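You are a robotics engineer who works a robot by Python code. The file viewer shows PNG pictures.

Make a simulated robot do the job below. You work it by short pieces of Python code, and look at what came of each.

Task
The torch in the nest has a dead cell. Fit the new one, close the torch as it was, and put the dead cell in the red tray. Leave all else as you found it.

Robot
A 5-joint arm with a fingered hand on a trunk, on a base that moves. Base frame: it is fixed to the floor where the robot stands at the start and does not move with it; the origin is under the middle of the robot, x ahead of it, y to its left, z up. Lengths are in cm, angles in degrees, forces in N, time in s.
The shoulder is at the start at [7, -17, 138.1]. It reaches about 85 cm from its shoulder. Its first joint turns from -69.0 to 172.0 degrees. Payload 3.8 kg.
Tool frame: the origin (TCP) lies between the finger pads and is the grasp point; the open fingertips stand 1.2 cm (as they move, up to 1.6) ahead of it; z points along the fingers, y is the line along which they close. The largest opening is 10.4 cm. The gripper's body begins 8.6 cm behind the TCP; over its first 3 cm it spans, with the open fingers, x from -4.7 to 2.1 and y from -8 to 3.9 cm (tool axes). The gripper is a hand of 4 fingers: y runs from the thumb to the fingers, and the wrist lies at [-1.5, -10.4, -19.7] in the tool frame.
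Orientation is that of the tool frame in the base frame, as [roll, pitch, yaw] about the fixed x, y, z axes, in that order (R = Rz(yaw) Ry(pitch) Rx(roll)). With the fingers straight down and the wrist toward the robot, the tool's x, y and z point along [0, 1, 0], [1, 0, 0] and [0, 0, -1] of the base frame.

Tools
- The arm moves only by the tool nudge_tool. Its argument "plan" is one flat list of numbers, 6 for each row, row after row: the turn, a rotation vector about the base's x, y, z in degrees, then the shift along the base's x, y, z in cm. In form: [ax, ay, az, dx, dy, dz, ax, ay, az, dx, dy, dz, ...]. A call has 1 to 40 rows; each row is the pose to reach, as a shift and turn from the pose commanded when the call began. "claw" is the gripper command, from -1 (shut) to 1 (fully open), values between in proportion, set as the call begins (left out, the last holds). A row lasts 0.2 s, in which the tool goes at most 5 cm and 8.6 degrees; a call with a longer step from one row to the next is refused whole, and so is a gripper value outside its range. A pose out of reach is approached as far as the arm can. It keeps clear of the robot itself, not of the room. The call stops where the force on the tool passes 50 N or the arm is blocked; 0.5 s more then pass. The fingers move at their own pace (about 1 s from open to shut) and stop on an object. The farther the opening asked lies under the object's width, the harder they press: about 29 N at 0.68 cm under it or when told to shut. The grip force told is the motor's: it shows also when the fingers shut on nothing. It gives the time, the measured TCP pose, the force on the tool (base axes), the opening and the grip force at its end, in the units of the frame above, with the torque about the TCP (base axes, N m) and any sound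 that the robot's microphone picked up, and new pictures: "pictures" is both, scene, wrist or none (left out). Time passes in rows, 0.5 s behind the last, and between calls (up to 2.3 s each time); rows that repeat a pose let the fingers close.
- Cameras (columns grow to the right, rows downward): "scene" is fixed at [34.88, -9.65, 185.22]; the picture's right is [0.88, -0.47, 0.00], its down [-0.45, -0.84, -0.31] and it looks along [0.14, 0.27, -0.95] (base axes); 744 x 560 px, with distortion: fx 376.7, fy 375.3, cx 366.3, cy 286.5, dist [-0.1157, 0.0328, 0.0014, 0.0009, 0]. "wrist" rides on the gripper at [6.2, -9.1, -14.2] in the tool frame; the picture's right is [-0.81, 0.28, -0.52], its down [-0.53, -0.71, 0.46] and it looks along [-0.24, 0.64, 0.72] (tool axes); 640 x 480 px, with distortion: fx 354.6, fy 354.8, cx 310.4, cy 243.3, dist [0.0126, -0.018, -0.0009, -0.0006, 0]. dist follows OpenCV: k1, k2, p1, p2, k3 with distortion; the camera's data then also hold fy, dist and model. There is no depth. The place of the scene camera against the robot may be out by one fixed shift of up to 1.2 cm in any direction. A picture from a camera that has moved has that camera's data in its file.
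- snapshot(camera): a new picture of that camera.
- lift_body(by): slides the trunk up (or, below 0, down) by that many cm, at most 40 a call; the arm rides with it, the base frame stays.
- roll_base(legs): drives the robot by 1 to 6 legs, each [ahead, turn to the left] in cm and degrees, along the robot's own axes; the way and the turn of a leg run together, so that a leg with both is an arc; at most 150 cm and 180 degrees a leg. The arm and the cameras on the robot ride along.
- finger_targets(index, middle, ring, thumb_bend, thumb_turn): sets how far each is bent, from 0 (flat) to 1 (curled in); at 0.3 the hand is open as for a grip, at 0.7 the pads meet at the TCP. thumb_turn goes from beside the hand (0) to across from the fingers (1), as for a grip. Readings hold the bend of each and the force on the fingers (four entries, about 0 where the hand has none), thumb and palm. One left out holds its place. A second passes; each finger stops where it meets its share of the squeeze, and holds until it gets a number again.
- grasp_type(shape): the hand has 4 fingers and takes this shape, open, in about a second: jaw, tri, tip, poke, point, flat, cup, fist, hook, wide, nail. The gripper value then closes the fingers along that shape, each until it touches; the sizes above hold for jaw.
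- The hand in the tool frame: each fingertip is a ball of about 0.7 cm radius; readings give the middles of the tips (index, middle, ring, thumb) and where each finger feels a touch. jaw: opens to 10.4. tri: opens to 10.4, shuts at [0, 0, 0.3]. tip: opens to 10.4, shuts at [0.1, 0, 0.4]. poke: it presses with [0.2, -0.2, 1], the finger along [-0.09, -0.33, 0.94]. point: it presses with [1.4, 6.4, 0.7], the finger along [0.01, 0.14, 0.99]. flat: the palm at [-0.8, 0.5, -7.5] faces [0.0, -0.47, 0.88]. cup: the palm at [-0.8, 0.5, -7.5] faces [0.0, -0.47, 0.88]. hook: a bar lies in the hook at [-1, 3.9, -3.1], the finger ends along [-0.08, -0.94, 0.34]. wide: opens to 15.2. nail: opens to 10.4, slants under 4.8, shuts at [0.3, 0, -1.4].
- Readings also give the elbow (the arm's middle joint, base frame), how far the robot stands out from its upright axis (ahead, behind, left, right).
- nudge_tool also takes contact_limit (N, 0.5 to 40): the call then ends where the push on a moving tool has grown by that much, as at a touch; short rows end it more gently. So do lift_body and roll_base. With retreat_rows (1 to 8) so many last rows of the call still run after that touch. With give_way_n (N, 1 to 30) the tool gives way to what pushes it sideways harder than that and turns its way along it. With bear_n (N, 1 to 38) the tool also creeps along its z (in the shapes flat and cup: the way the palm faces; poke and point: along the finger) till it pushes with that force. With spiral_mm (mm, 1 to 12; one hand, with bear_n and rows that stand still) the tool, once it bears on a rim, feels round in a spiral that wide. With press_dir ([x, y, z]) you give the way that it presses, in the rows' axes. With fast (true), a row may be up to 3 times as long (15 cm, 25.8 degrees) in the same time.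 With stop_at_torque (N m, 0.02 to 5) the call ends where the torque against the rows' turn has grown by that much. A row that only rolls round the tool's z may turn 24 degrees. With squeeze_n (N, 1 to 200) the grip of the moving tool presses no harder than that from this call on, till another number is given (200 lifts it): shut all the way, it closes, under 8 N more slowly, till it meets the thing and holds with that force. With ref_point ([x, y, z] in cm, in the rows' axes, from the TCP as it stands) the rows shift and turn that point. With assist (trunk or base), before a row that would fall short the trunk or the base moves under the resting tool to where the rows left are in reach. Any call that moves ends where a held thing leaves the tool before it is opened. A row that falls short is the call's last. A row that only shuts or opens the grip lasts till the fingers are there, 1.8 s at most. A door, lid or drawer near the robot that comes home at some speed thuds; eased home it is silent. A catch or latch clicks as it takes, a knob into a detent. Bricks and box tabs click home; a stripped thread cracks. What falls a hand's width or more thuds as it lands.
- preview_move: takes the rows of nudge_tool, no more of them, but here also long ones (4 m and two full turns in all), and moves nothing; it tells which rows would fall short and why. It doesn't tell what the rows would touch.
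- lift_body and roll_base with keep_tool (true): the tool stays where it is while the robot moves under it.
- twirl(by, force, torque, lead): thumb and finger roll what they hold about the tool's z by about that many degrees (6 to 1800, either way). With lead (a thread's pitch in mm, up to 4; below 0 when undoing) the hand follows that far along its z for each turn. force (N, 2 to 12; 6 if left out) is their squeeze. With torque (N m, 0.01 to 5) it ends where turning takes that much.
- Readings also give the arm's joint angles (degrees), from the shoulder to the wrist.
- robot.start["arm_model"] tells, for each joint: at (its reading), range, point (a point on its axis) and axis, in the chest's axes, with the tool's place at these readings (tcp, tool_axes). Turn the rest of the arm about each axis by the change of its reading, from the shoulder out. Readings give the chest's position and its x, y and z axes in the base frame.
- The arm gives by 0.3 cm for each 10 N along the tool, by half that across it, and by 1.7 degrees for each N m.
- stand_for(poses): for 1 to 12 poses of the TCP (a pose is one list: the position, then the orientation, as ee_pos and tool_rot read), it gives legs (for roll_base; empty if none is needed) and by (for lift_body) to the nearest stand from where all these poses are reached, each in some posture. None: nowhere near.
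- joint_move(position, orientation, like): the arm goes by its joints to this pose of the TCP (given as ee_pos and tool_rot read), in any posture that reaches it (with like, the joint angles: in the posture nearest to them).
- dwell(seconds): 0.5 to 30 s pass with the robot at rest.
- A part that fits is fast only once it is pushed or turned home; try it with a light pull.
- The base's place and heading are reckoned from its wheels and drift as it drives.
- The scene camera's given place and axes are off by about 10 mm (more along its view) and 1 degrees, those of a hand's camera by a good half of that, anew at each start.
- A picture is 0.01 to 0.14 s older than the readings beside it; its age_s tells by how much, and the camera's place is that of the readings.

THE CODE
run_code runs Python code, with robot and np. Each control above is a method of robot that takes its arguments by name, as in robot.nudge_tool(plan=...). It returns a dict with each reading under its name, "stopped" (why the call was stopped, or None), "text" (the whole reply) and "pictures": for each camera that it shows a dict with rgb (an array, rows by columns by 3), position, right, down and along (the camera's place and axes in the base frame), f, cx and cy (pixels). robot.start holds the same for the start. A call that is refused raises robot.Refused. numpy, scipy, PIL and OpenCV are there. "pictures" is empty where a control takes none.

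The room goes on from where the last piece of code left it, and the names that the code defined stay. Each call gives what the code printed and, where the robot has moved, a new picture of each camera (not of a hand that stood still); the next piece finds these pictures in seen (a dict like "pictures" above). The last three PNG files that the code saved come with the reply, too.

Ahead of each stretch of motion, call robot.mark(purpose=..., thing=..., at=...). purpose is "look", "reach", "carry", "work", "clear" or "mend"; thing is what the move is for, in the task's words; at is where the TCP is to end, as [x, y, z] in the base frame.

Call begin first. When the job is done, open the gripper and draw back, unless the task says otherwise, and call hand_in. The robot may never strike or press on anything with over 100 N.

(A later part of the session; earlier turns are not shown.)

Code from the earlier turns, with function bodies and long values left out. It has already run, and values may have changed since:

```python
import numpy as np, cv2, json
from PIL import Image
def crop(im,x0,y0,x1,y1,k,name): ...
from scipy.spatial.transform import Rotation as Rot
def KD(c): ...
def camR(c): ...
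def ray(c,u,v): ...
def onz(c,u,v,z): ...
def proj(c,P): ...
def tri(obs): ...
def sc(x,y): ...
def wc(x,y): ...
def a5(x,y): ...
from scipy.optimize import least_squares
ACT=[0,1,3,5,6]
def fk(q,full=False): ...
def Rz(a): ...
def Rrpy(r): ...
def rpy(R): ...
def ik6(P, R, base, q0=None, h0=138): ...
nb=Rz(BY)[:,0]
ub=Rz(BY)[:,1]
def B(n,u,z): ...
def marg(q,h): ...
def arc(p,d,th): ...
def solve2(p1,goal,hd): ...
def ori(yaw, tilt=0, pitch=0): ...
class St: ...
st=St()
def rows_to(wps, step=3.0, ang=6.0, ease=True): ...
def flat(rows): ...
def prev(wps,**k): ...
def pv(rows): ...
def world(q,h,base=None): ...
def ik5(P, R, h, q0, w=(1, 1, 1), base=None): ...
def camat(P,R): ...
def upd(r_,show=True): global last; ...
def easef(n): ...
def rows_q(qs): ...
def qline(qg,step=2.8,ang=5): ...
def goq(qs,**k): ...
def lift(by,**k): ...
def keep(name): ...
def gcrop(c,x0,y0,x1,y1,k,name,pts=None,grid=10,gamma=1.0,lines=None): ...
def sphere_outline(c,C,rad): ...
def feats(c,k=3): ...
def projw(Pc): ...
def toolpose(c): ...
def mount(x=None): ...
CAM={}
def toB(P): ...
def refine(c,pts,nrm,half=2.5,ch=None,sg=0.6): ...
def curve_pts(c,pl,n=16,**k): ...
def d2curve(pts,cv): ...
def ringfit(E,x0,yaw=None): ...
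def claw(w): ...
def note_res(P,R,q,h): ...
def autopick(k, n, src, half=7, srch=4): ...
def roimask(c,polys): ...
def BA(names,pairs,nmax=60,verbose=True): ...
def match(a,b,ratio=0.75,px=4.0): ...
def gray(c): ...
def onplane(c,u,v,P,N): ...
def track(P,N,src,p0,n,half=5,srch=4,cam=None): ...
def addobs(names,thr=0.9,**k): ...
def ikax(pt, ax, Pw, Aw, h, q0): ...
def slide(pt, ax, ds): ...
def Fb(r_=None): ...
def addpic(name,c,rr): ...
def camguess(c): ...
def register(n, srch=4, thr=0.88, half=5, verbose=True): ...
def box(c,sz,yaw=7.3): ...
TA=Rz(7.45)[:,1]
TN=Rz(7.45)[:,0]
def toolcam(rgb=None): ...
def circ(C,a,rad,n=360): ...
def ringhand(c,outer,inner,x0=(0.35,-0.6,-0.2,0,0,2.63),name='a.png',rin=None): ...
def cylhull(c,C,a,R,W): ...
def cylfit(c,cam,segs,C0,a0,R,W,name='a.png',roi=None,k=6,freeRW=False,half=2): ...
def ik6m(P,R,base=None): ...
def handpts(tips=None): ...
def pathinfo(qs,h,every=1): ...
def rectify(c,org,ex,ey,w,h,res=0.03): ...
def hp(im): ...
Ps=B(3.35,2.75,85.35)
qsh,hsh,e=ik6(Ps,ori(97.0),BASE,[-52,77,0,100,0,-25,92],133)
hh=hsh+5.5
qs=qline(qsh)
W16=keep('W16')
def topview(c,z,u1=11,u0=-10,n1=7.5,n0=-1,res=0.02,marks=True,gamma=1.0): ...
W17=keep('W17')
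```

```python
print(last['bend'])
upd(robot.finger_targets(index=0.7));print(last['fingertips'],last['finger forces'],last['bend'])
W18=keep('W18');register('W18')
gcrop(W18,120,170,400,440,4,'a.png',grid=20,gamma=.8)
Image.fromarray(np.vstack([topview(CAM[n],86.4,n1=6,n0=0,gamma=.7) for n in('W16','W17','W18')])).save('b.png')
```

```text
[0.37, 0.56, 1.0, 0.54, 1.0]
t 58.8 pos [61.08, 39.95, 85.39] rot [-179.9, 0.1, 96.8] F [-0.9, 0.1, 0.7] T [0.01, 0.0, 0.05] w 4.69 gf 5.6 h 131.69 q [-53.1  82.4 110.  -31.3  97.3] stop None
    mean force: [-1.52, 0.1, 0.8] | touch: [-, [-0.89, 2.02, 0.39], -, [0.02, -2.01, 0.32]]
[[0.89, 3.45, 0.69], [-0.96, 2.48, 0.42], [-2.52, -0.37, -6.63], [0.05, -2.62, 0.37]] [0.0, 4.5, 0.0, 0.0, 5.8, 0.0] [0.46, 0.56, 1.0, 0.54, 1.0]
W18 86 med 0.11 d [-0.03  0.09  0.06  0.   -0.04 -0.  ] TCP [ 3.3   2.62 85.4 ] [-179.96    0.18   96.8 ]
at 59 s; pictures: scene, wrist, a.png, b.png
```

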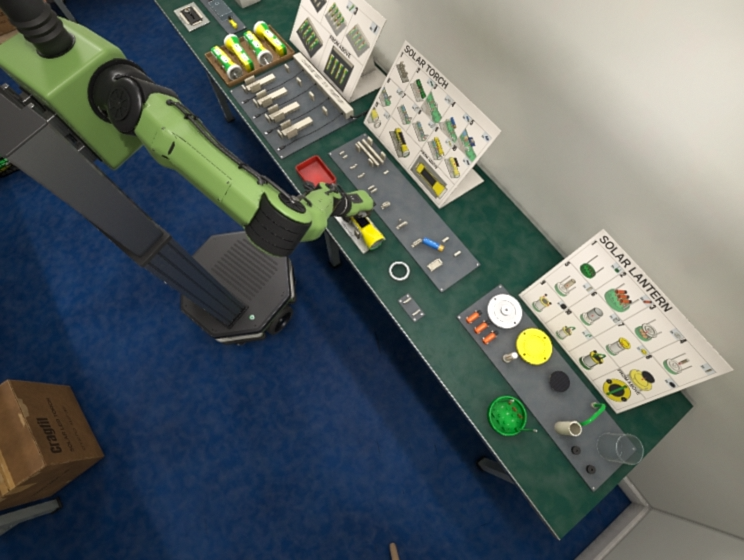

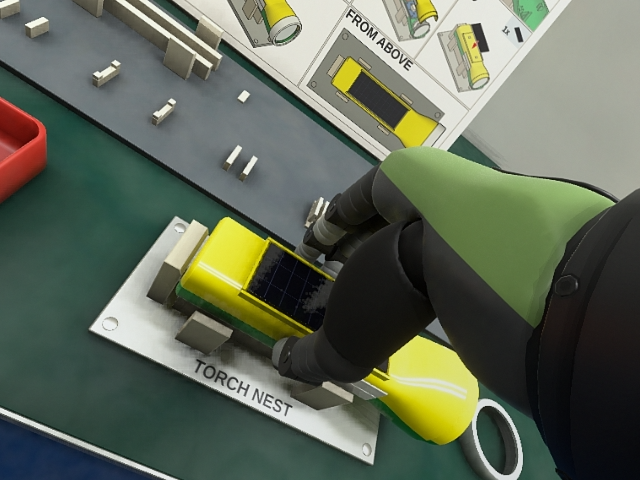

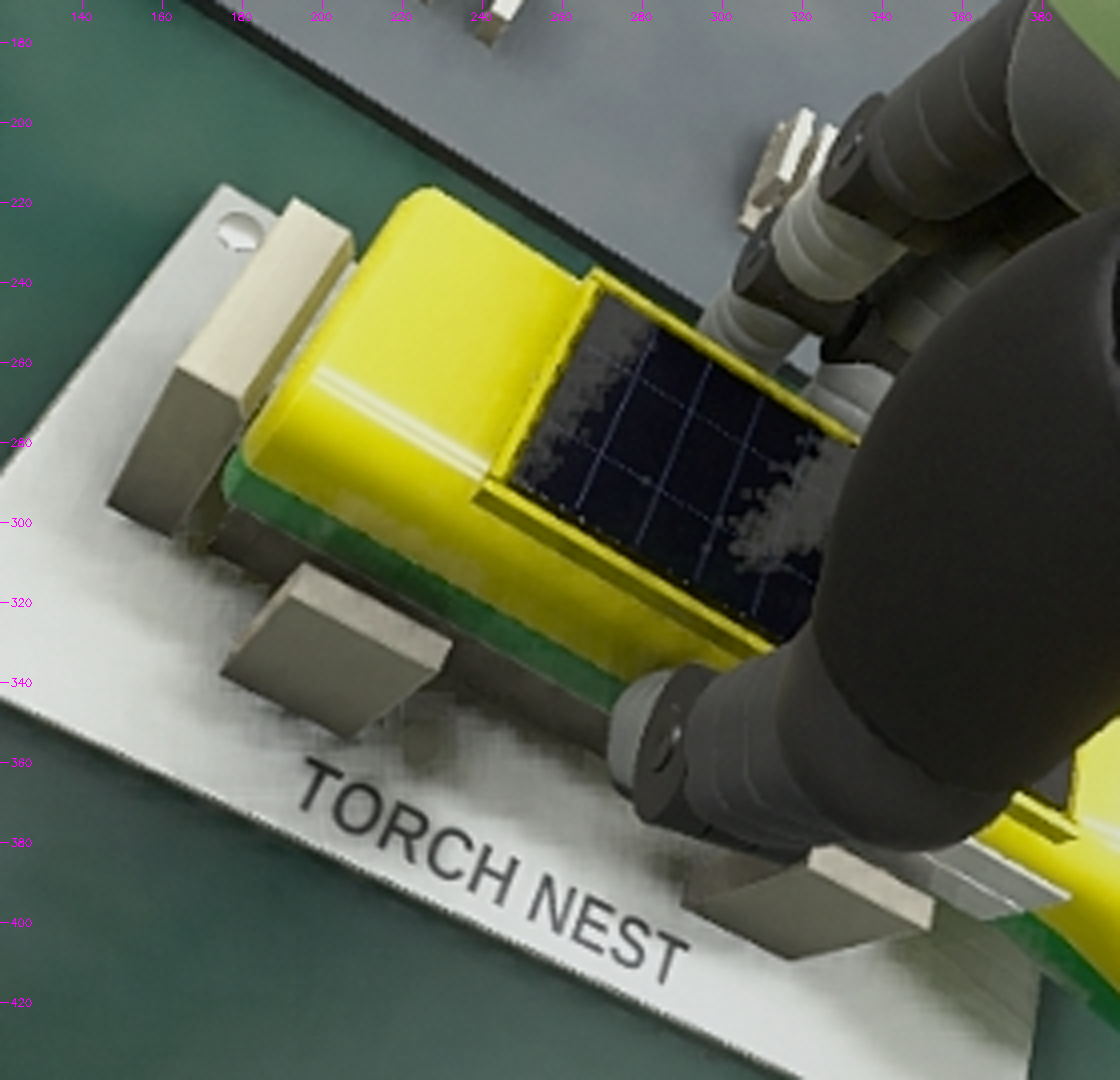

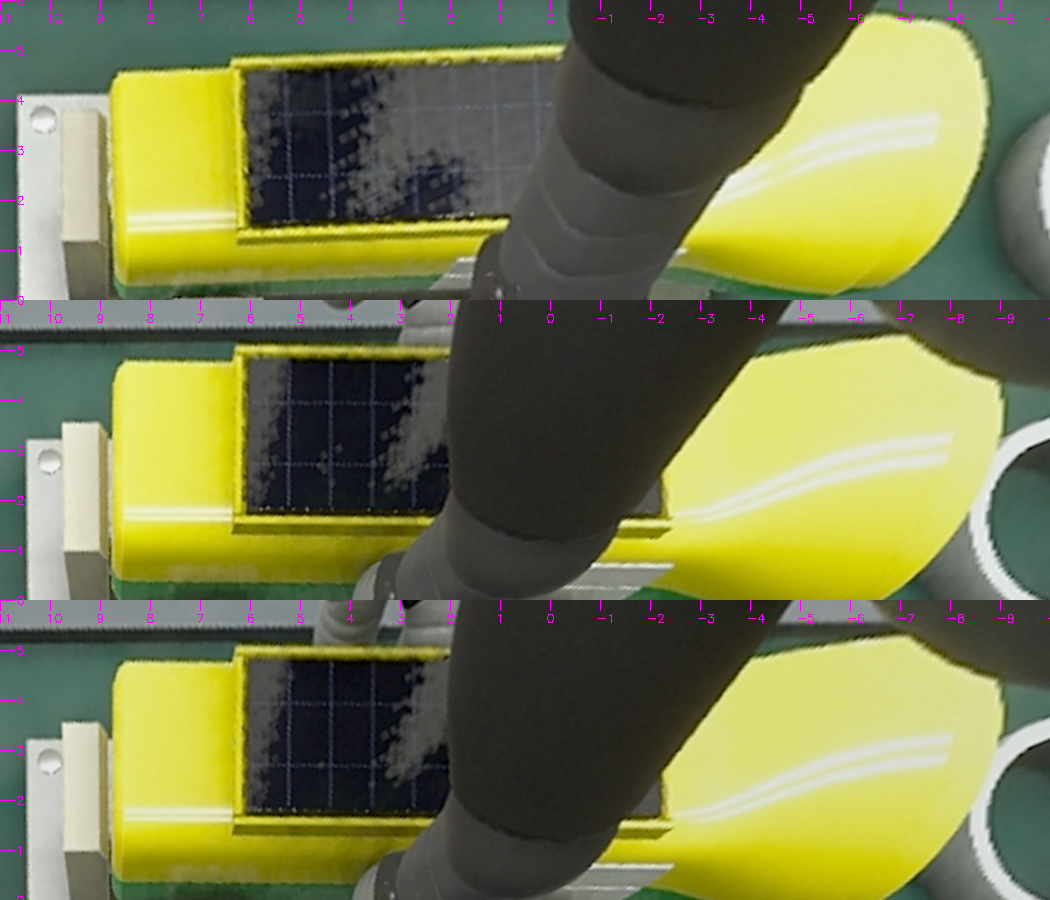

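```python
upd(robot.dwell(seconds=1.0));print(last['fingertips'],last['finger forces'],last['bend'])
```

```text
t 59.8 pos [61.07, 39.95, 85.39] rot [-179.9, 0.1, 96.8] F [-1.8, 0.7, 1.3] T [0.02, 0.03, 0.02] w 4.54 gf 5.3 h 131.69 q [-53.1  82.4 110.  -31.3  97.3] stop None
    mean force: [-1.48, 0.35, 0.68] | touch: [-, [-0.83, 2.03, 0.42], -, [-0.01, -2.09, 0.27]]
[[0.92, 3.31, 0.71], [-0.96, 2.48, 0.42], [-2.52, -0.37, -6.63], [0.05, -2.62, 0.37]] [0.0, 4.7, 0.0, 0.0, 5.9, 0.0] [0.48, 0.56, 1.0, 0.56, 1.0]
at 60 s; pictures: scene, wrist
```

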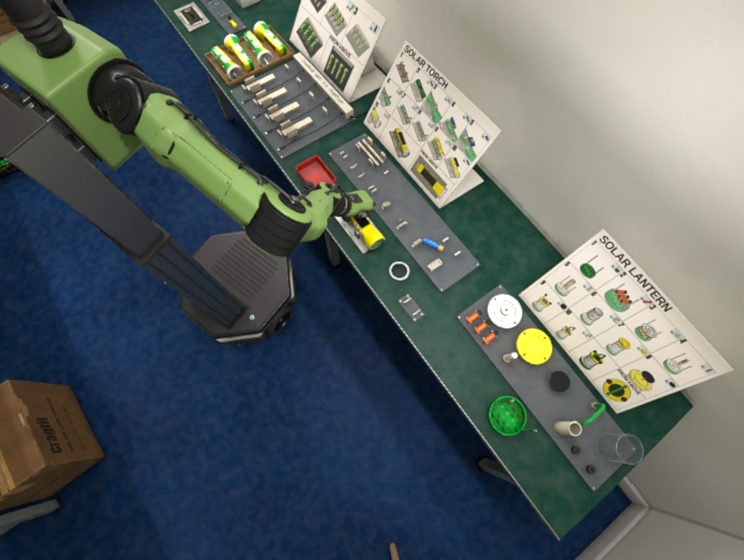

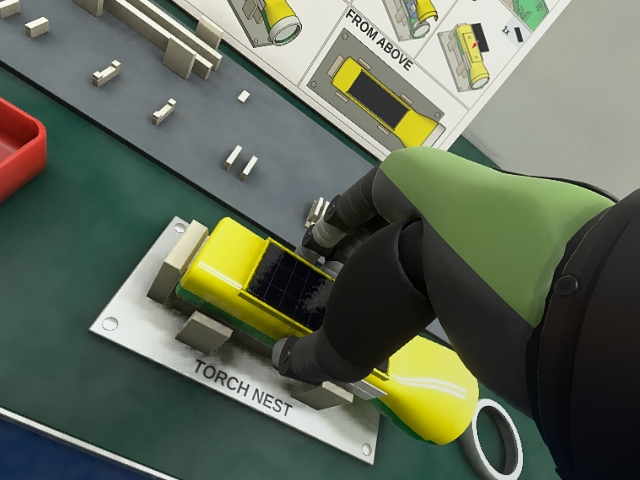

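```python
upd(robot.finger_targets(index=0.7));print(last['fingertips'],last['finger forces'],last['bend'])
W19=keep('W19');register('W19')
```

```text
t 60.7 pos [61.1, 39.95, 85.39] rot [-179.9, 0.1, 96.8] F [-0.6, 0.3, 1.0] T [-0.01, -0.02, 0.02] w 3.74 gf 6.4 h 131.69 q [-53.   82.4 110.  -31.3  97.3] stop None
    mean force: [-1.05, 0.25, 0.53] | touch: [[0.8, 2.0, 0.68], [-0.96, 1.95, 0.48], -, [-0.03, -2.13, 0.31]]
[[0.83, 2.45, 0.71], [-0.87, 2.43, 0.43], [-2.52, -0.37, -6.63], [-0.01, -2.71, 0.31]] [2.1, 4.3, 0.1, 0.0, 7.0, 0.0] [0.54, 0.57, 1.0, 0.56, 1.0]
W19 87 med 0.11 d [-0.03  0.09  0.06  0.02 -0.05  0.  ] TCP [ 3.33  2.61 85.39] [-179.97    0.17   96.79]
at 61 s; pictures: scene, wrist
```

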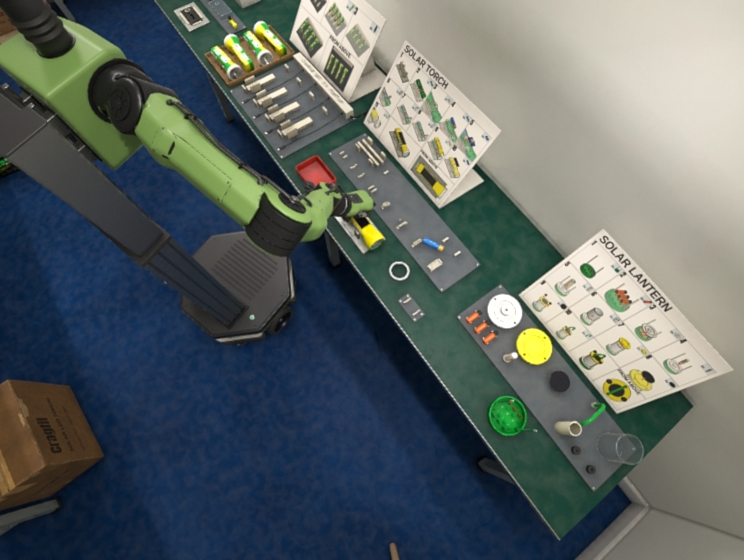

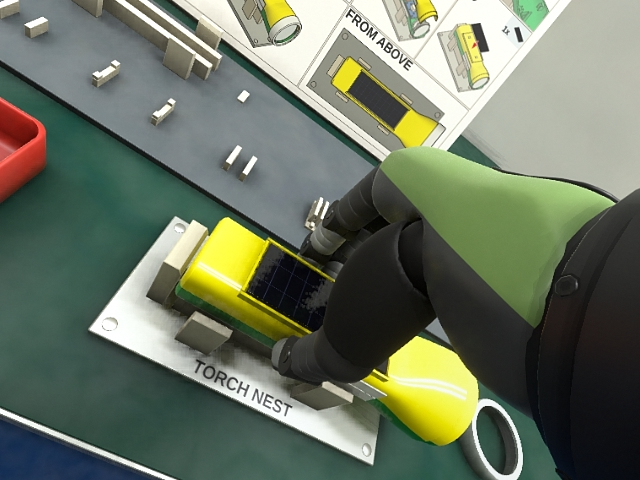

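```python
PARK=B(20.5,0.5,81.3)
robot.mark(purpose="carry",thing="upper shell to the parts board",at=[float(v) for v in PARK.round(1)])
lift(0.7,contact_limit=8);print(last['fingertips'],last['finger forces'])
W20=keep('W20');register('W20')
Image.fromarray(np.hstack([gcrop(W19,140,200,320,400,4,None,grid=20,gamma=.8),gcrop(W20,140,200,320,400,4,None,grid=20,gamma=.8)])).save('a.png')
Image.fromarray(np.hstack([gcrop(W19,340,320,500,470,4,None,grid=20,gamma=.8),gcrop(W20,340,320,500,470,4,None,grid=20,gamma=.8)])).save('b.png')
```

```text
t 61.8 pos [61.14, 40.02, 86.06] rot [-179.9, 0.1, 96.8] F [-0.5, 0.2, -1.0] T [0.02, 0.0, -0.02] w 3.74 gf 6.6 h 132.48 q [-53.1  82.5 110.1 -31.4  97.5] stop None
    touch: [[0.81, 1.91, 0.68], [-0.86, 1.82, 0.43], -, [0.08, -2.08, 0.43]]
[[0.83, 2.45, 0.71], [-0.87, 2.43, 0.43], [-2.52, -0.37, -6.63], [-0.01, -2.71, 0.31]] [2.6, 4.0, 0.1, 0.0, 6.5, 0.0]
W20 84 med 0.14 d [-0.01  0.05  0.02 -0.03 -0.05 -0.01] TCP [ 3.35  2.63 86.11] [-179.91    0.17   96.72]
at 62 s; pictures: scene, wrist, a.png, b.png
```

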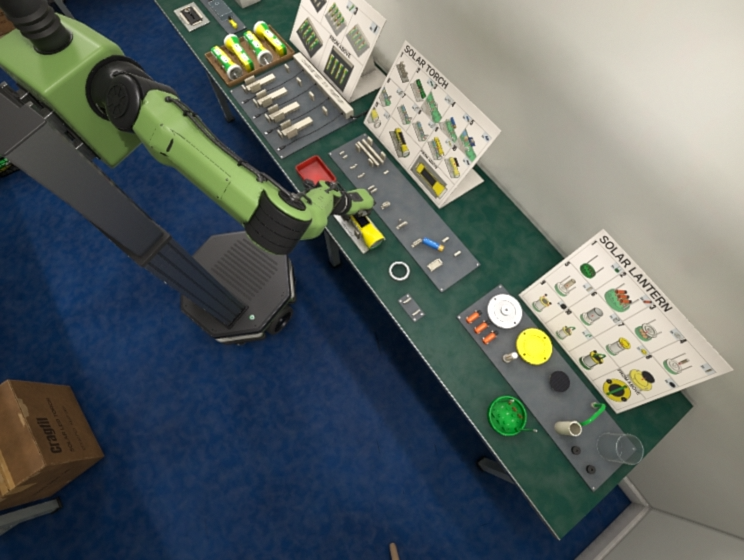

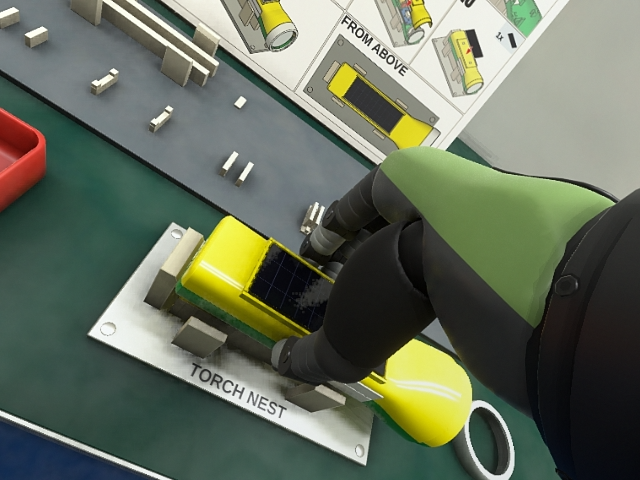

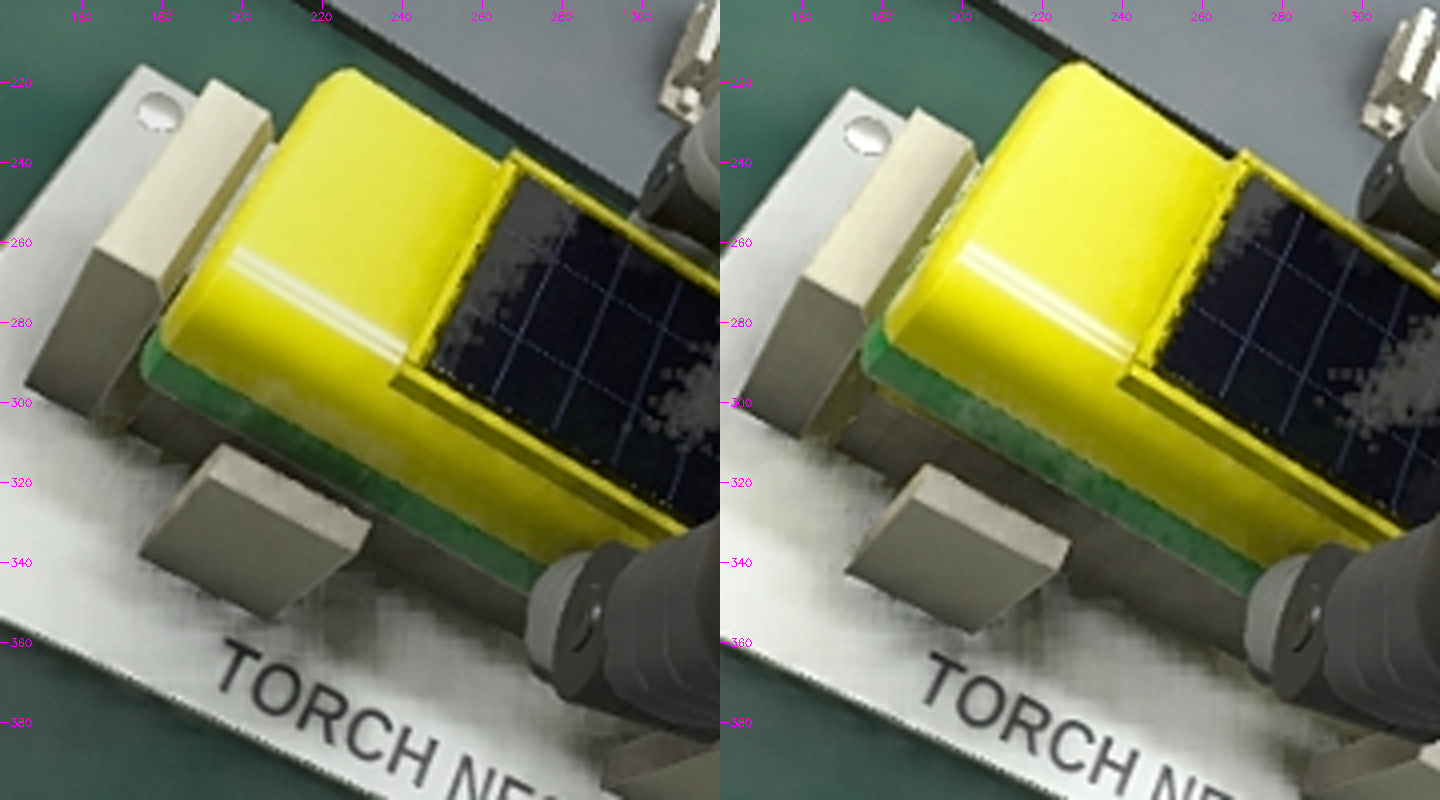

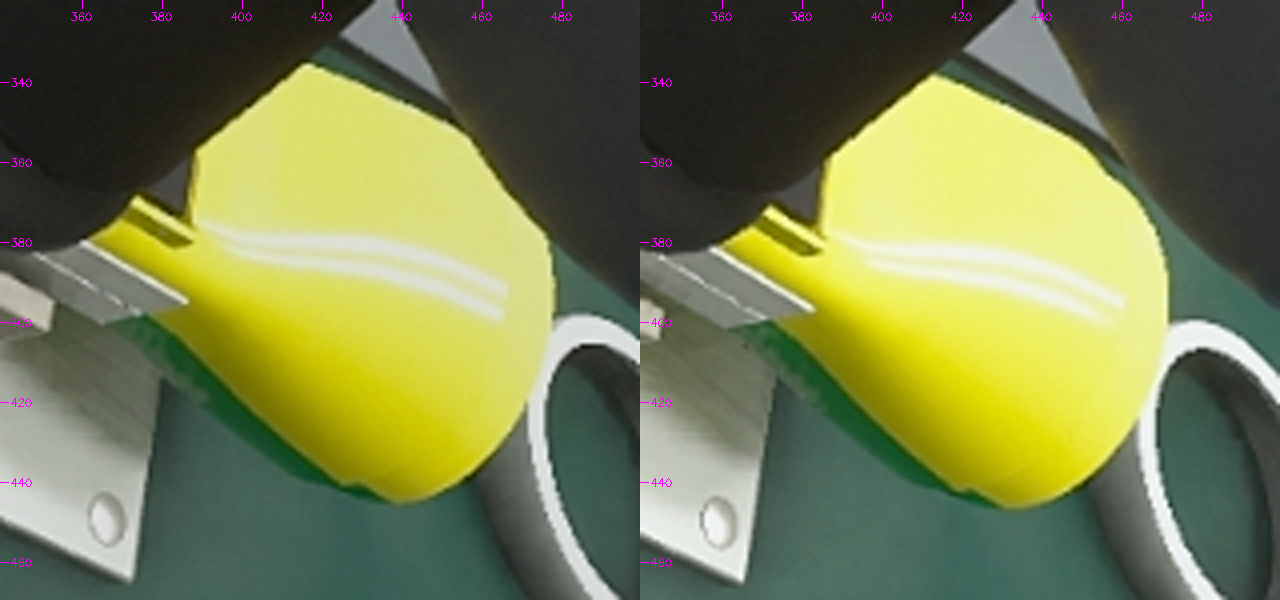

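```python
robot.mark(purpose="mend",thing="torch back into its nest, upper shell gripped higher",at=[float(v) for v in B(3.3,2.65,85.75).round(1)])
lift(-0.72)
upd(robot.nudge_tool(plan=[0]*6,claw=claw(5.0),squeeze_n=20));print(last['fingertips'],last['finger forces'],last['shape'])
lift(0.36)
upd(robot.nudge_tool(plan=[0]*6,claw=-1));print(last['fingertips'],last['finger forces'])
W21=keep('W21');register('W21')
Image.fromarray(np.vstack([topview(CAM[n],86.4,n1=6,n0=-1,gamma=.7) for n in('W19','W21')])).save('b.png')
```

```text
t 62.6 pos [61.19, 39.93, 85.46] rot [-179.9, 0.2, 96.8] F [1.3, -0.4, 1.5] T [-0.03, 0.0, 0.03] w 3.74 gf 6.6 h 131.68 q [-53.2  82.7 110.1 -31.5  97.6] stop None
    touch: [[0.8, 2.02, 0.69], [-0.89, 1.91, 0.42], -, [0.05, -2.17, 0.41]]
t 63.9 pos [61.18, 40.12, 85.35] rot [-179.9, 0.1, 96.7] F [0.1, -0.3, -0.9] T [-0.01, -0.02, 0.03] w 4.99 gf 0.0 h 131.68 q [-53.1  82.6 110.2 -31.5  97.6] stop None
    mean force: [0.11, 0.16, 0.3] | joints allow a turn about the tool's z of: [0.0, 0.0]
[[0.88, 3.28, 0.5], [-0.84, 3.26, 0.46], [-2.56, -0.79, -5.68], [0.0, -3.34, 0.22]] [0.1, 0.0, 0.0, 0.1, 0.0, 0.1] tri
t 64.5 pos [61.16, 40.08, 85.79] rot [-179.9, 0.2, 96.7] F [0.0, -0.4, 0.1] T [-0.02, 0.0, 0.02] w 5.03 gf 0.1 h 132.07 q [-53.2  82.8 110.2 -31.6  97.8] stop None
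t 65.6 pos [61.05, 40.08, 85.58] rot [-179.8, 0.3, 96.7] F [0.0, 0.3, -0.3] T [0.0, -0.01, 0.0] w 3.44 gf 19.9 h 132.04 q [-53.3  82.8 110.2 -31.6  97.8] stop None
    mean force: [0.17, 0.35, 0.1] | touch: [[0.93, 1.89, 0.37], [-0.9, 1.81, 0.42], -, [-0.03, -2.17, 0.32]] | joints allow a turn about the tool's z of: [0.0, 0.0]
[[0.92, 2.34, 0.42], [-0.88, 2.32, 0.45], [-2.52, -0.73, -5.8], [0.0, -2.73, 0.29]] [9.3, 7.0, 0.0, 0.0, 16.3, 0.0]
W21 87 med 0.15 d [ 0.08  0.03  0.09  0.04 -0.09  0.  ] TCP [ 3.35  2.64 85.7 ] [-179.83    0.25   96.68]
at 66 s; pictures: scene, wrist, b.png
```

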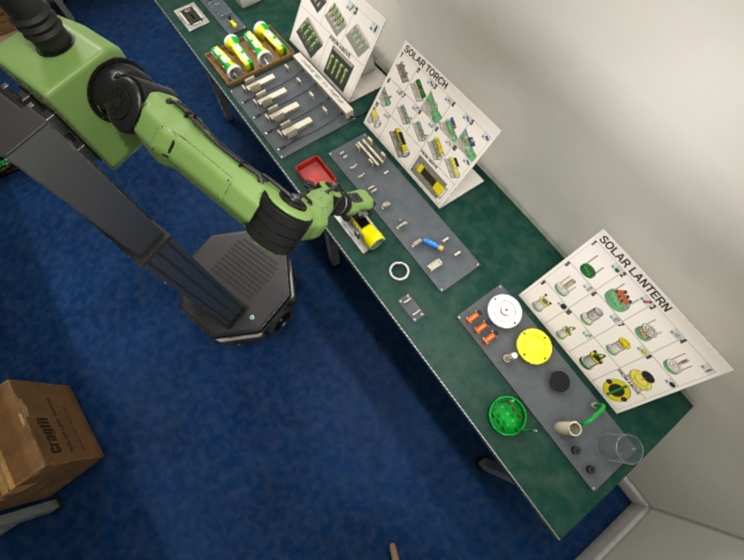

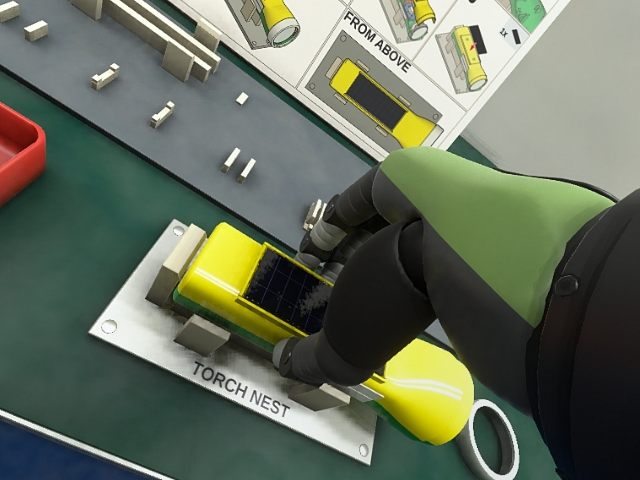

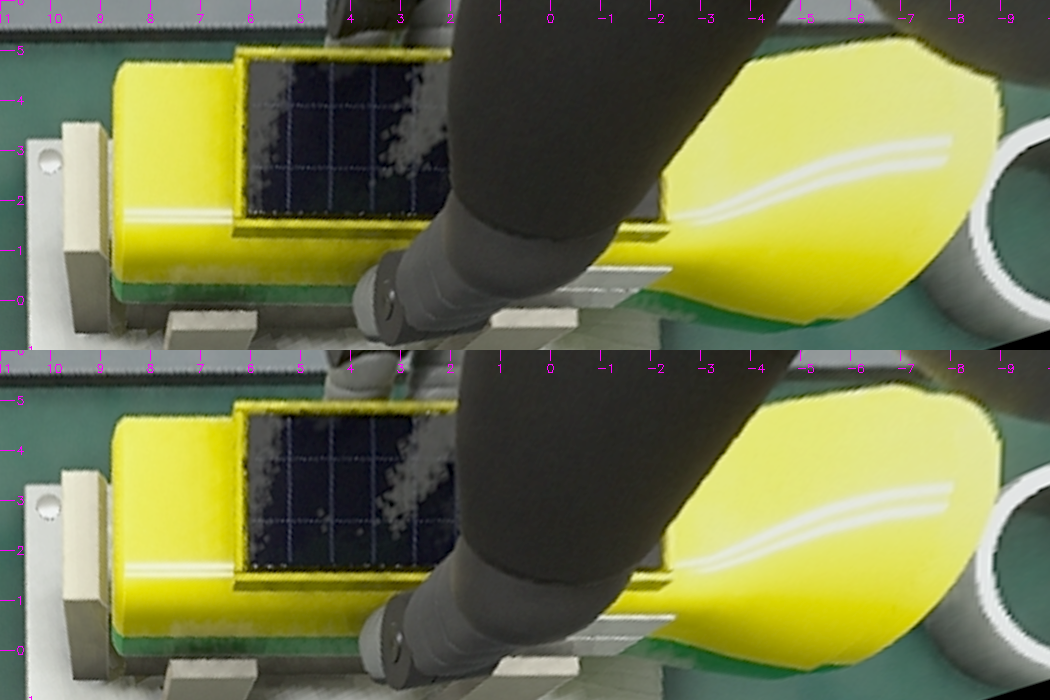

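```python
def twistJ(q,h,pt=np.zeros(3)):
    p0,R0_=world(q,h);J=[];Bm=np.array([TN,TA,[0,0,1]])
    for i in ACT:
        q2=q.copy();q2[i]+=0.01;p,R=world(q2,h)
        J.append(np.r_[Bm@(p+R@pt-p0-R0_@pt),Bm@Rot.from_matrix(R@R0_.T).as_rotvec(degrees=True)]/0.01)
    return np.array(J).T
def normal(q,h,pt=np.zeros(3)):
    c=np.linalg.svd(twistJ(q,h,pt))[0][:,-1];return c/c[2]
print('dn du dz rn ru rz',normal(st.q,st.h))
gcrop(W21,160,205,260,320,9,'a.png',gamma=.8)
```

```text
dn du dz rn ru rz [-0.72 -0.58  1.    0.19 -0.2   0.1 ]
at 66 s; pictures: a.png
```

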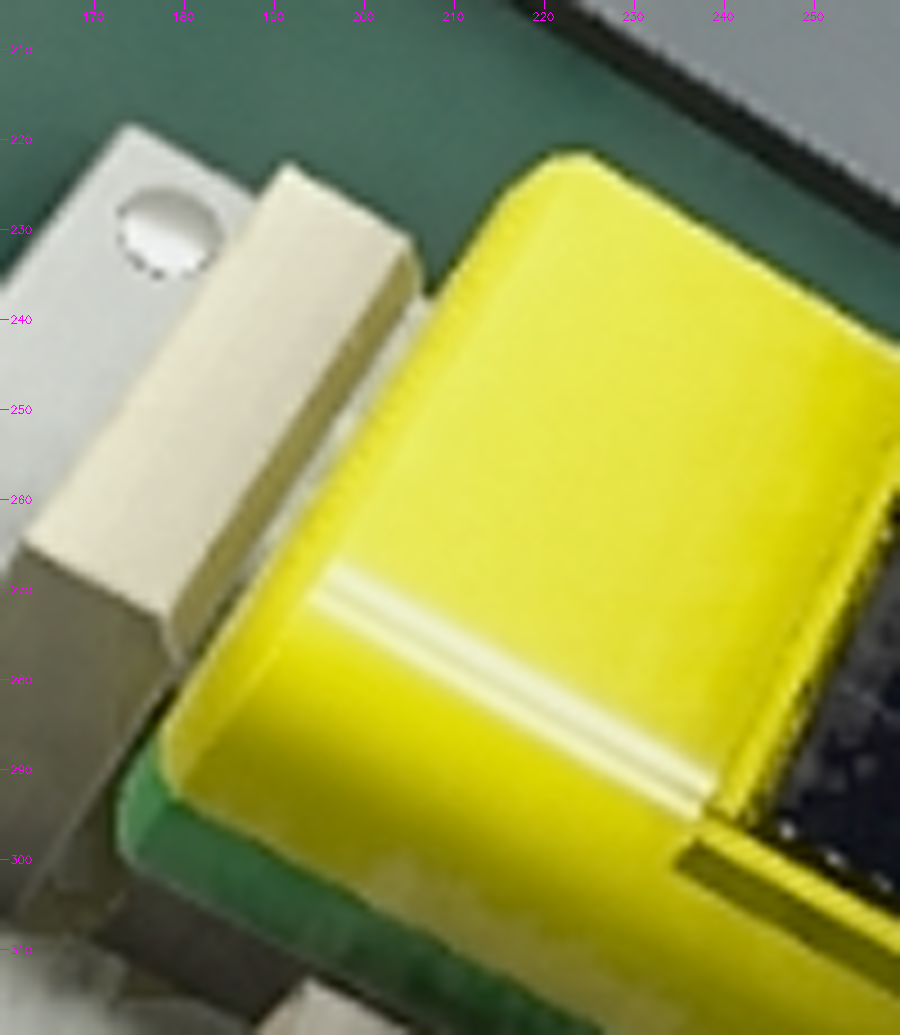

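```python
def ikfix(dP,free=(0,0,1.),dR=None):
    # shift by dP with the orientation kept (or turned by dR); what the joints can't do goes along 'free'
    p0,R0_=world(st.q,st.h);Rg=R0_ if dR is None else Rot.from_rotvec(dR,degrees=True).as_matrix()@R0_;fr=np.array(free,float)
    def f(x):
        q=np.zeros(7);q[ACT]=x[:5];p,R=world(q,st.h)
        return np.r_[p-p0-dP-fr*x[5],Rot.from_matrix(R@Rg.T).as_rotvec()*30]
    o=least_squares(f,np.r_[st.q[ACT],0],xtol=1e-12,ftol=1e-12);q=np.zeros(7);q[ACT]=o.x[:5]
    assert np.linalg.norm(o.fun)<0.03,o.fun
    return q,o.x[5]
robot.mark(purpose="work",thing="upper shell, unclipped from the lower",at=[float(v) for v in B(4.0,2.65,86.2).round(1)])
lift(-0.42);print(Fb())
qs=[ikfix(TN*0.8*k/5)[0] for k in range(1,6)];print(rows_q(qs)[-1])
goq(qs,claw=-1,squeeze_n=200);print(last['fingertips'],last['finger forces'],Fb())
W22=keep('W22');register('W22')
Image.fromarray(np.hstack([gcrop(W21,140,200,320,400,4,None,grid=20,gamma=.8),gcrop(W22,140,200,320,400,4,None,grid=20,gamma=.8)])).save('a.png')
```

```text
t 66.3 pos [61.22, 40.08, 85.65] rot [179.9, 0.2, 96.7] F [-2.2, -2.0, 10.8] T [-0.01, 0.04, -0.02] w 3.2 gf 20.2 h 131.7 q [-53.1  82.9 110.1 -31.5  97.9] stop None
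    touch: [[0.78, 1.83, 0.41], [-0.89, 1.82, 0.38], -, [-0.13, -2.24, 0.32]]
[-2.4 -1.7 10.8]
[ 0.   -0.    0.    0.79  0.1   0.56]
t 67.7 pos [61.46, 40.09, 85.78] rot [-179.5, -0.1, 96.6] F [-7.3, 0.0, -1.0] T [-0.05, 0.14, -0.03] w 2.82 gf 29.0 h 131.66 q [-54.1  85.2 109.9 -31.1 100.4] stop None
    touch: [[0.92, 1.71, 0.45], [-0.88, 1.68, 0.38], -, [-0.16, -2.43, 0.28]] | joints allow a turn about the tool's z of: [0.0, 0.0]
[[0.87, 2.18, 0.41], [-0.78, 2.05, 0.35], [-2.47, -0.37, -6.64], [-0.06, -2.79, 0.26]] [12.1, 10.5, 0.0, 0.0, 30.7, 0.1] [-7.2  0.9 -1. ]
W22 84 med 0.12 d [ 0.04  0.04  0.03 -0.09 -0.06  0.06] TCP [ 3.73  2.66 85.78] [-179.57    0.06   96.69]
at 68 s; pictures: scene, wrist, a.png
```

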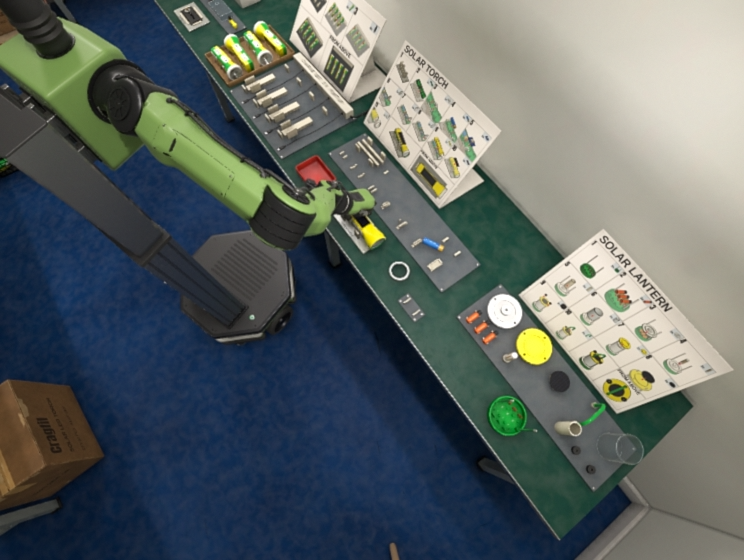

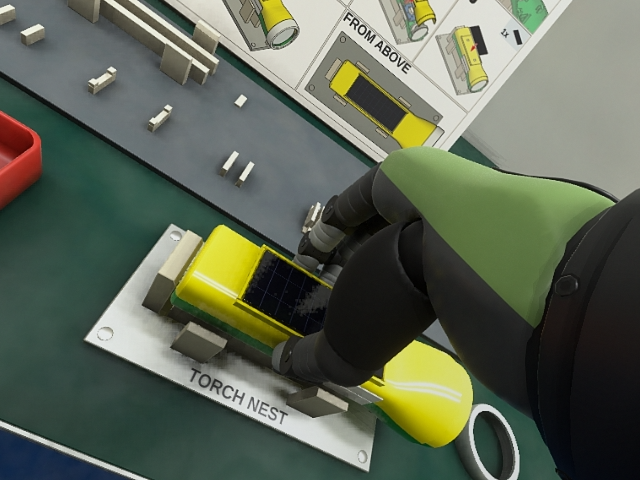

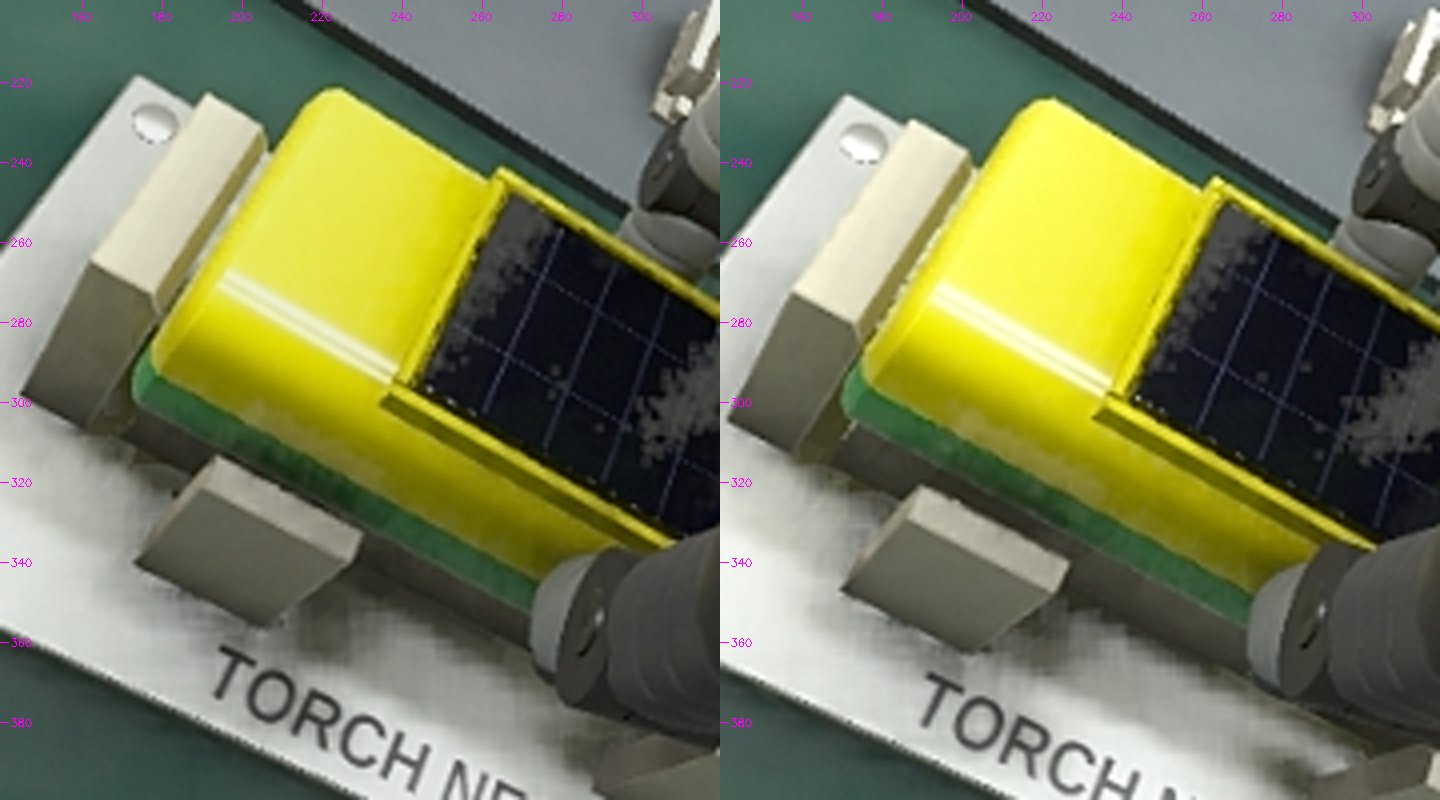

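```python
lift(-0.35);print(Fb())
qs=[ikfix(TN*0.6*k/4)[0] for k in range(1,5)]
goq(qs);print(last['fingertips'],last['finger forces'],Fb())
W23=keep('W23');register('W23')
if 'pop' not in last['text']:
    lift(0.35);print(last['fingertips'],last['finger forces'],Fb())
W24=keep('W24');register('W24')
Image.fromarray(np.hstack([gcrop(W23,140,200,320,400,4,None,grid=20,gamma=.8),gcrop(W24,140,200,320,400,4,None,grid=20,gamma=.8)])).save('a.png')
Image.fromarray(np.hstack([gcrop(W23,340,320,500,470,4,None,grid=20,gamma=.8),gcrop(W24,340,320,500,470,4,None,grid=20,gamma=.8)])).save('b.png')
```

```text
t 68.2 pos [61.53, 40.13, 85.68] rot [-179.7, 0.1, 96.7] F [-9.0, -1.9, 4.5] T [-0.02, 0.16, -0.09] w 2.82 gf 28.5 h 131.49 q [-54.1  85.5 110.  -31.2 100.7] stop None
    touch: [[0.89, 1.6, 0.43], [-0.92, 1.59, 0.43], -, [-0.1, -2.43, 0.31]]
[-9.2 -0.7  4.5]
t 69.5 pos [61.82, 40.08, 85.61] rot [-179.1, -0.1, 96.9] F [-16.7, -2.1, -0.3] T [-0.05, 0.34, 0.04] w 2.78 gf 29.1 h 131.42 q [-54.9  87.6 109.8 -30.7 102.8] stop None
    touch: [[0.86, 1.43, 0.44], [-1.0, 1.45, 0.3], -, [-0.1, -2.55, 0.37]] | joints allow a turn about the tool's z of: [0.0, 0.0]
[[0.79, 1.79, 0.37], [-0.98, 1.97, 0.27], [-2.47, -0.37, -6.64], [-0.13, -2.96, 0.24]] [9.3, 7.1, 0.0, 0.0, 33.9, 0.0] [-16.8   0.1  -0.3]
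W23 80 med 0.13 d [-0.02  0.1   0.13 -0.05 -0.09 -0.02] TCP [ 4.    2.74 85.73] [-179.22    0.01   96.77]
t 70.2 pos [61.95, 40.02, 86.17] rot [-179.1, 0.0, 96.9] F [-11.6, -2.6, -1.0] T [0.02, 0.29, -0.01] w 2.77 gf 29.2 h 131.79 q [-54.9  87.5 109.7 -30.6 102.8] stop None
    touch: [[0.8, 1.38, 0.45], [-0.97, 1.36, 0.27], -, [-0.07, -2.59, 0.28]]
[[0.74, 1.93, 0.42], [-0.98, 1.97, 0.27], [-2.47, -0.37, -6.64], [-0.01, -2.97, 0.31]] [10.9, 7.2, 0.0, 0.1, 30.9, 0.1] [-11.8  -1.1  -1. ]
W24 84 med 0.15 d [-0.08  0.08  0.03 -0.06 -0.1  -0.09] TCP [ 4.14  2.69 86.24] [-179.38    0.08   96.75]
at 71 s; pictures: scene, wrist, a.png, b.png
```

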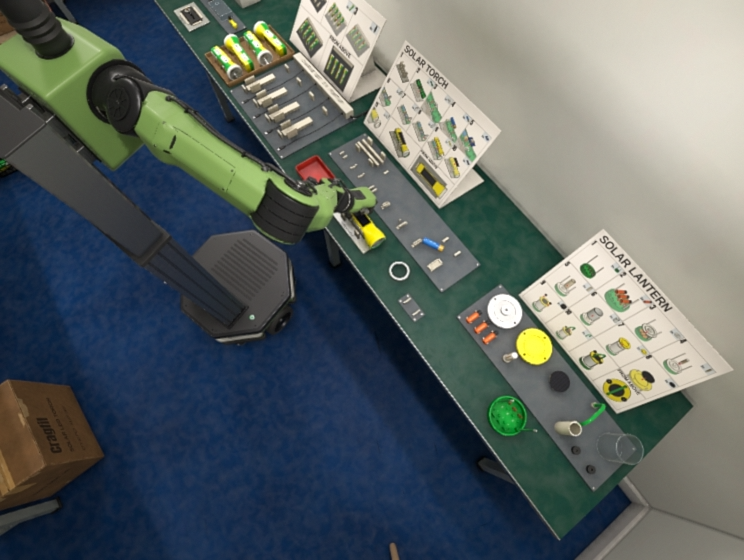

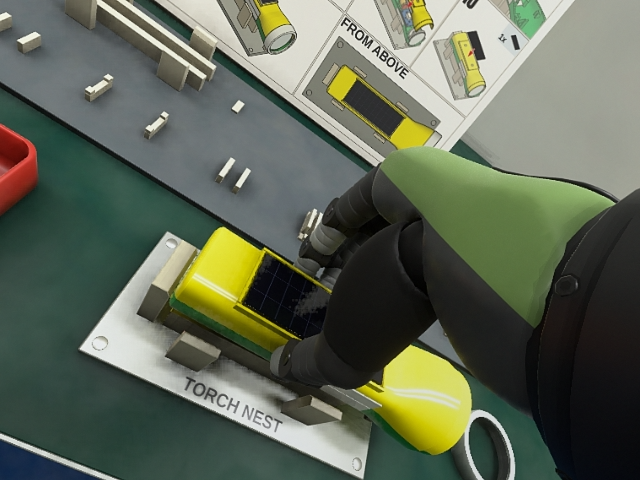

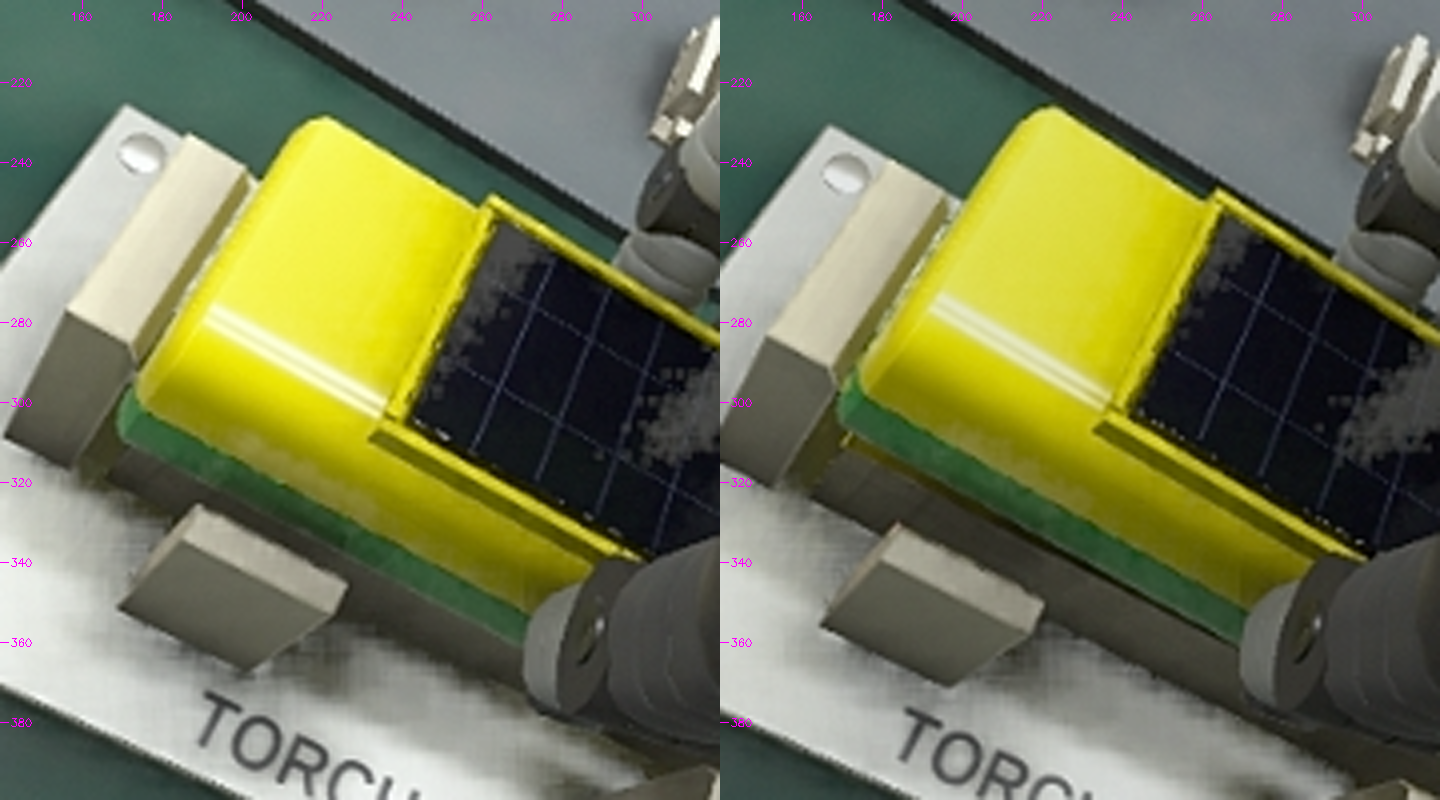

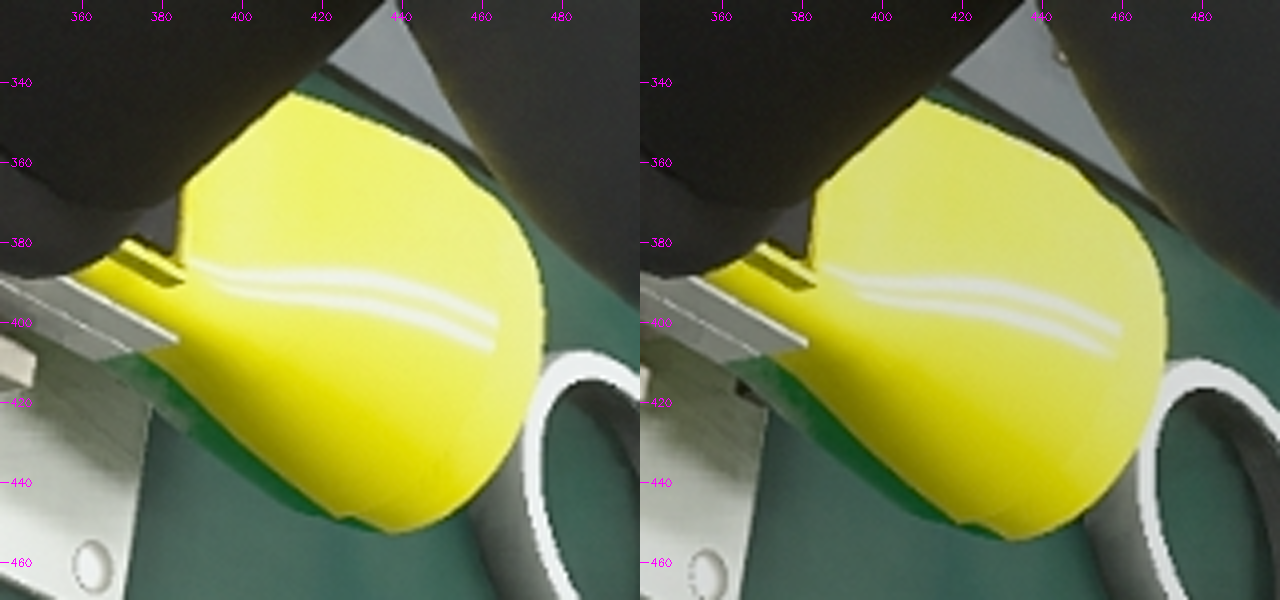

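```python
def show2(a,b,name='a.png'):
    A=np.hstack([gcrop(a,140,200,320,370,4,None,grid=20,gamma=.8),gcrop(b,140,200,320,370,4,None,grid=20,gamma=.8)])
    Bq=np.hstack([gcrop(a,330,325,510,470,4,None,grid=20,gamma=.8),gcrop(b,330,325,510,470,4,None,grid=20,gamma=.8)])
    Image.fromarray(np.vstack([A,Bq])).save(name)
def rep():
    T=np.array(last['torque']);print('   tips',last['fingertips'],last['finger forces'],'F n,u,z',Fb(),'T n,u,z',np.array([T@TN,T@TA,T[2]]).round(2))
robot.mark(purpose="work",thing="upper shell, unclipped from the lower",at=[float(v) for v in B(3.35,3.0,86.2).round(1)])
ds=[-TN*0.35,-TN*0.7,-TN*1.05+TA*0.05,-TN*1.3+TA*0.2,-TN*1.38+TA*0.45,-TN*1.38+TA*0.7]
goq([ikfix(d)[0] for d in ds]);rep()
W25=keep('W25');register('W25')
lift(0.25);rep()
W26=keep('W26');register('W26')
show2(W25,W26)
```

```text
t 72.1 pos [61.44, 40.21, 85.65] rot [179.8, 0.5, 96.3] F [3.7, -9.9, 1.8] T [-0.05, -0.12, -0.15] w 2.85 gf 29.2 h 131.77 q [-53.   83.  111.2 -33.2  97.9] stop None
    touch: [[0.89, 1.72, 0.4], [-0.88, 1.82, 0.38], -, [-0.09, -2.2, 0.35]] | joints allow a turn about the tool's z of: [0.0, 0.0]
   tips [[0.85, 2.16, 0.36], [-0.9, 2.31, 0.28], [-2.47, -0.37, -6.64], [-0.09, -2.62, 0.29]] [14.7, 14.1, 0.0, 0.0, 26.4, 0.0] F n,u,z [  2.4 -10.3   1.8] T n,u,z [-0.07 -0.11 -0.15]
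W25 84 med 0.14 d [-0.11  0.09 -0.02 -0.02 -0.01  0.05] TCP [ 3.5   2.84 85.69] [179.77   0.62  96.32]
t 72.6 pos [61.28, 40.24, 85.79] rot [179.9, 0.5, 96.3] F [2.6, -7.1, -1.2] T [-0.1, -0.01, -0.16] w 2.82 gf 28.9 h 131.83 q [-53.2  83.3 111.3 -33.3  98.3] stop None
    touch: [[0.89, 1.86, 0.36], [-0.9, 1.91, 0.47], -, [-0.08, -2.15, 0.25]]
   tips [[0.85, 2.16, 0.36], [-0.92, 2.24, 0.39], [-2.47, -0.37, -6.64], [-0.09, -2.62, 0.29]] [14.2, 13.9, 0.0, 0.0, 25.9, 0.0] F n,u,z [ 1.7 -7.4 -1.2] T n,u,z [-0.1   0.   -0.16]
W26 86 med 0.15 d [ 0.    0.03  0.04 -0.07 -0.02 -0.02] TCP [ 3.47  2.84 85.86] [179.89   0.59  96.24]
at 73 s; pictures: scene, wrist, a.png
```

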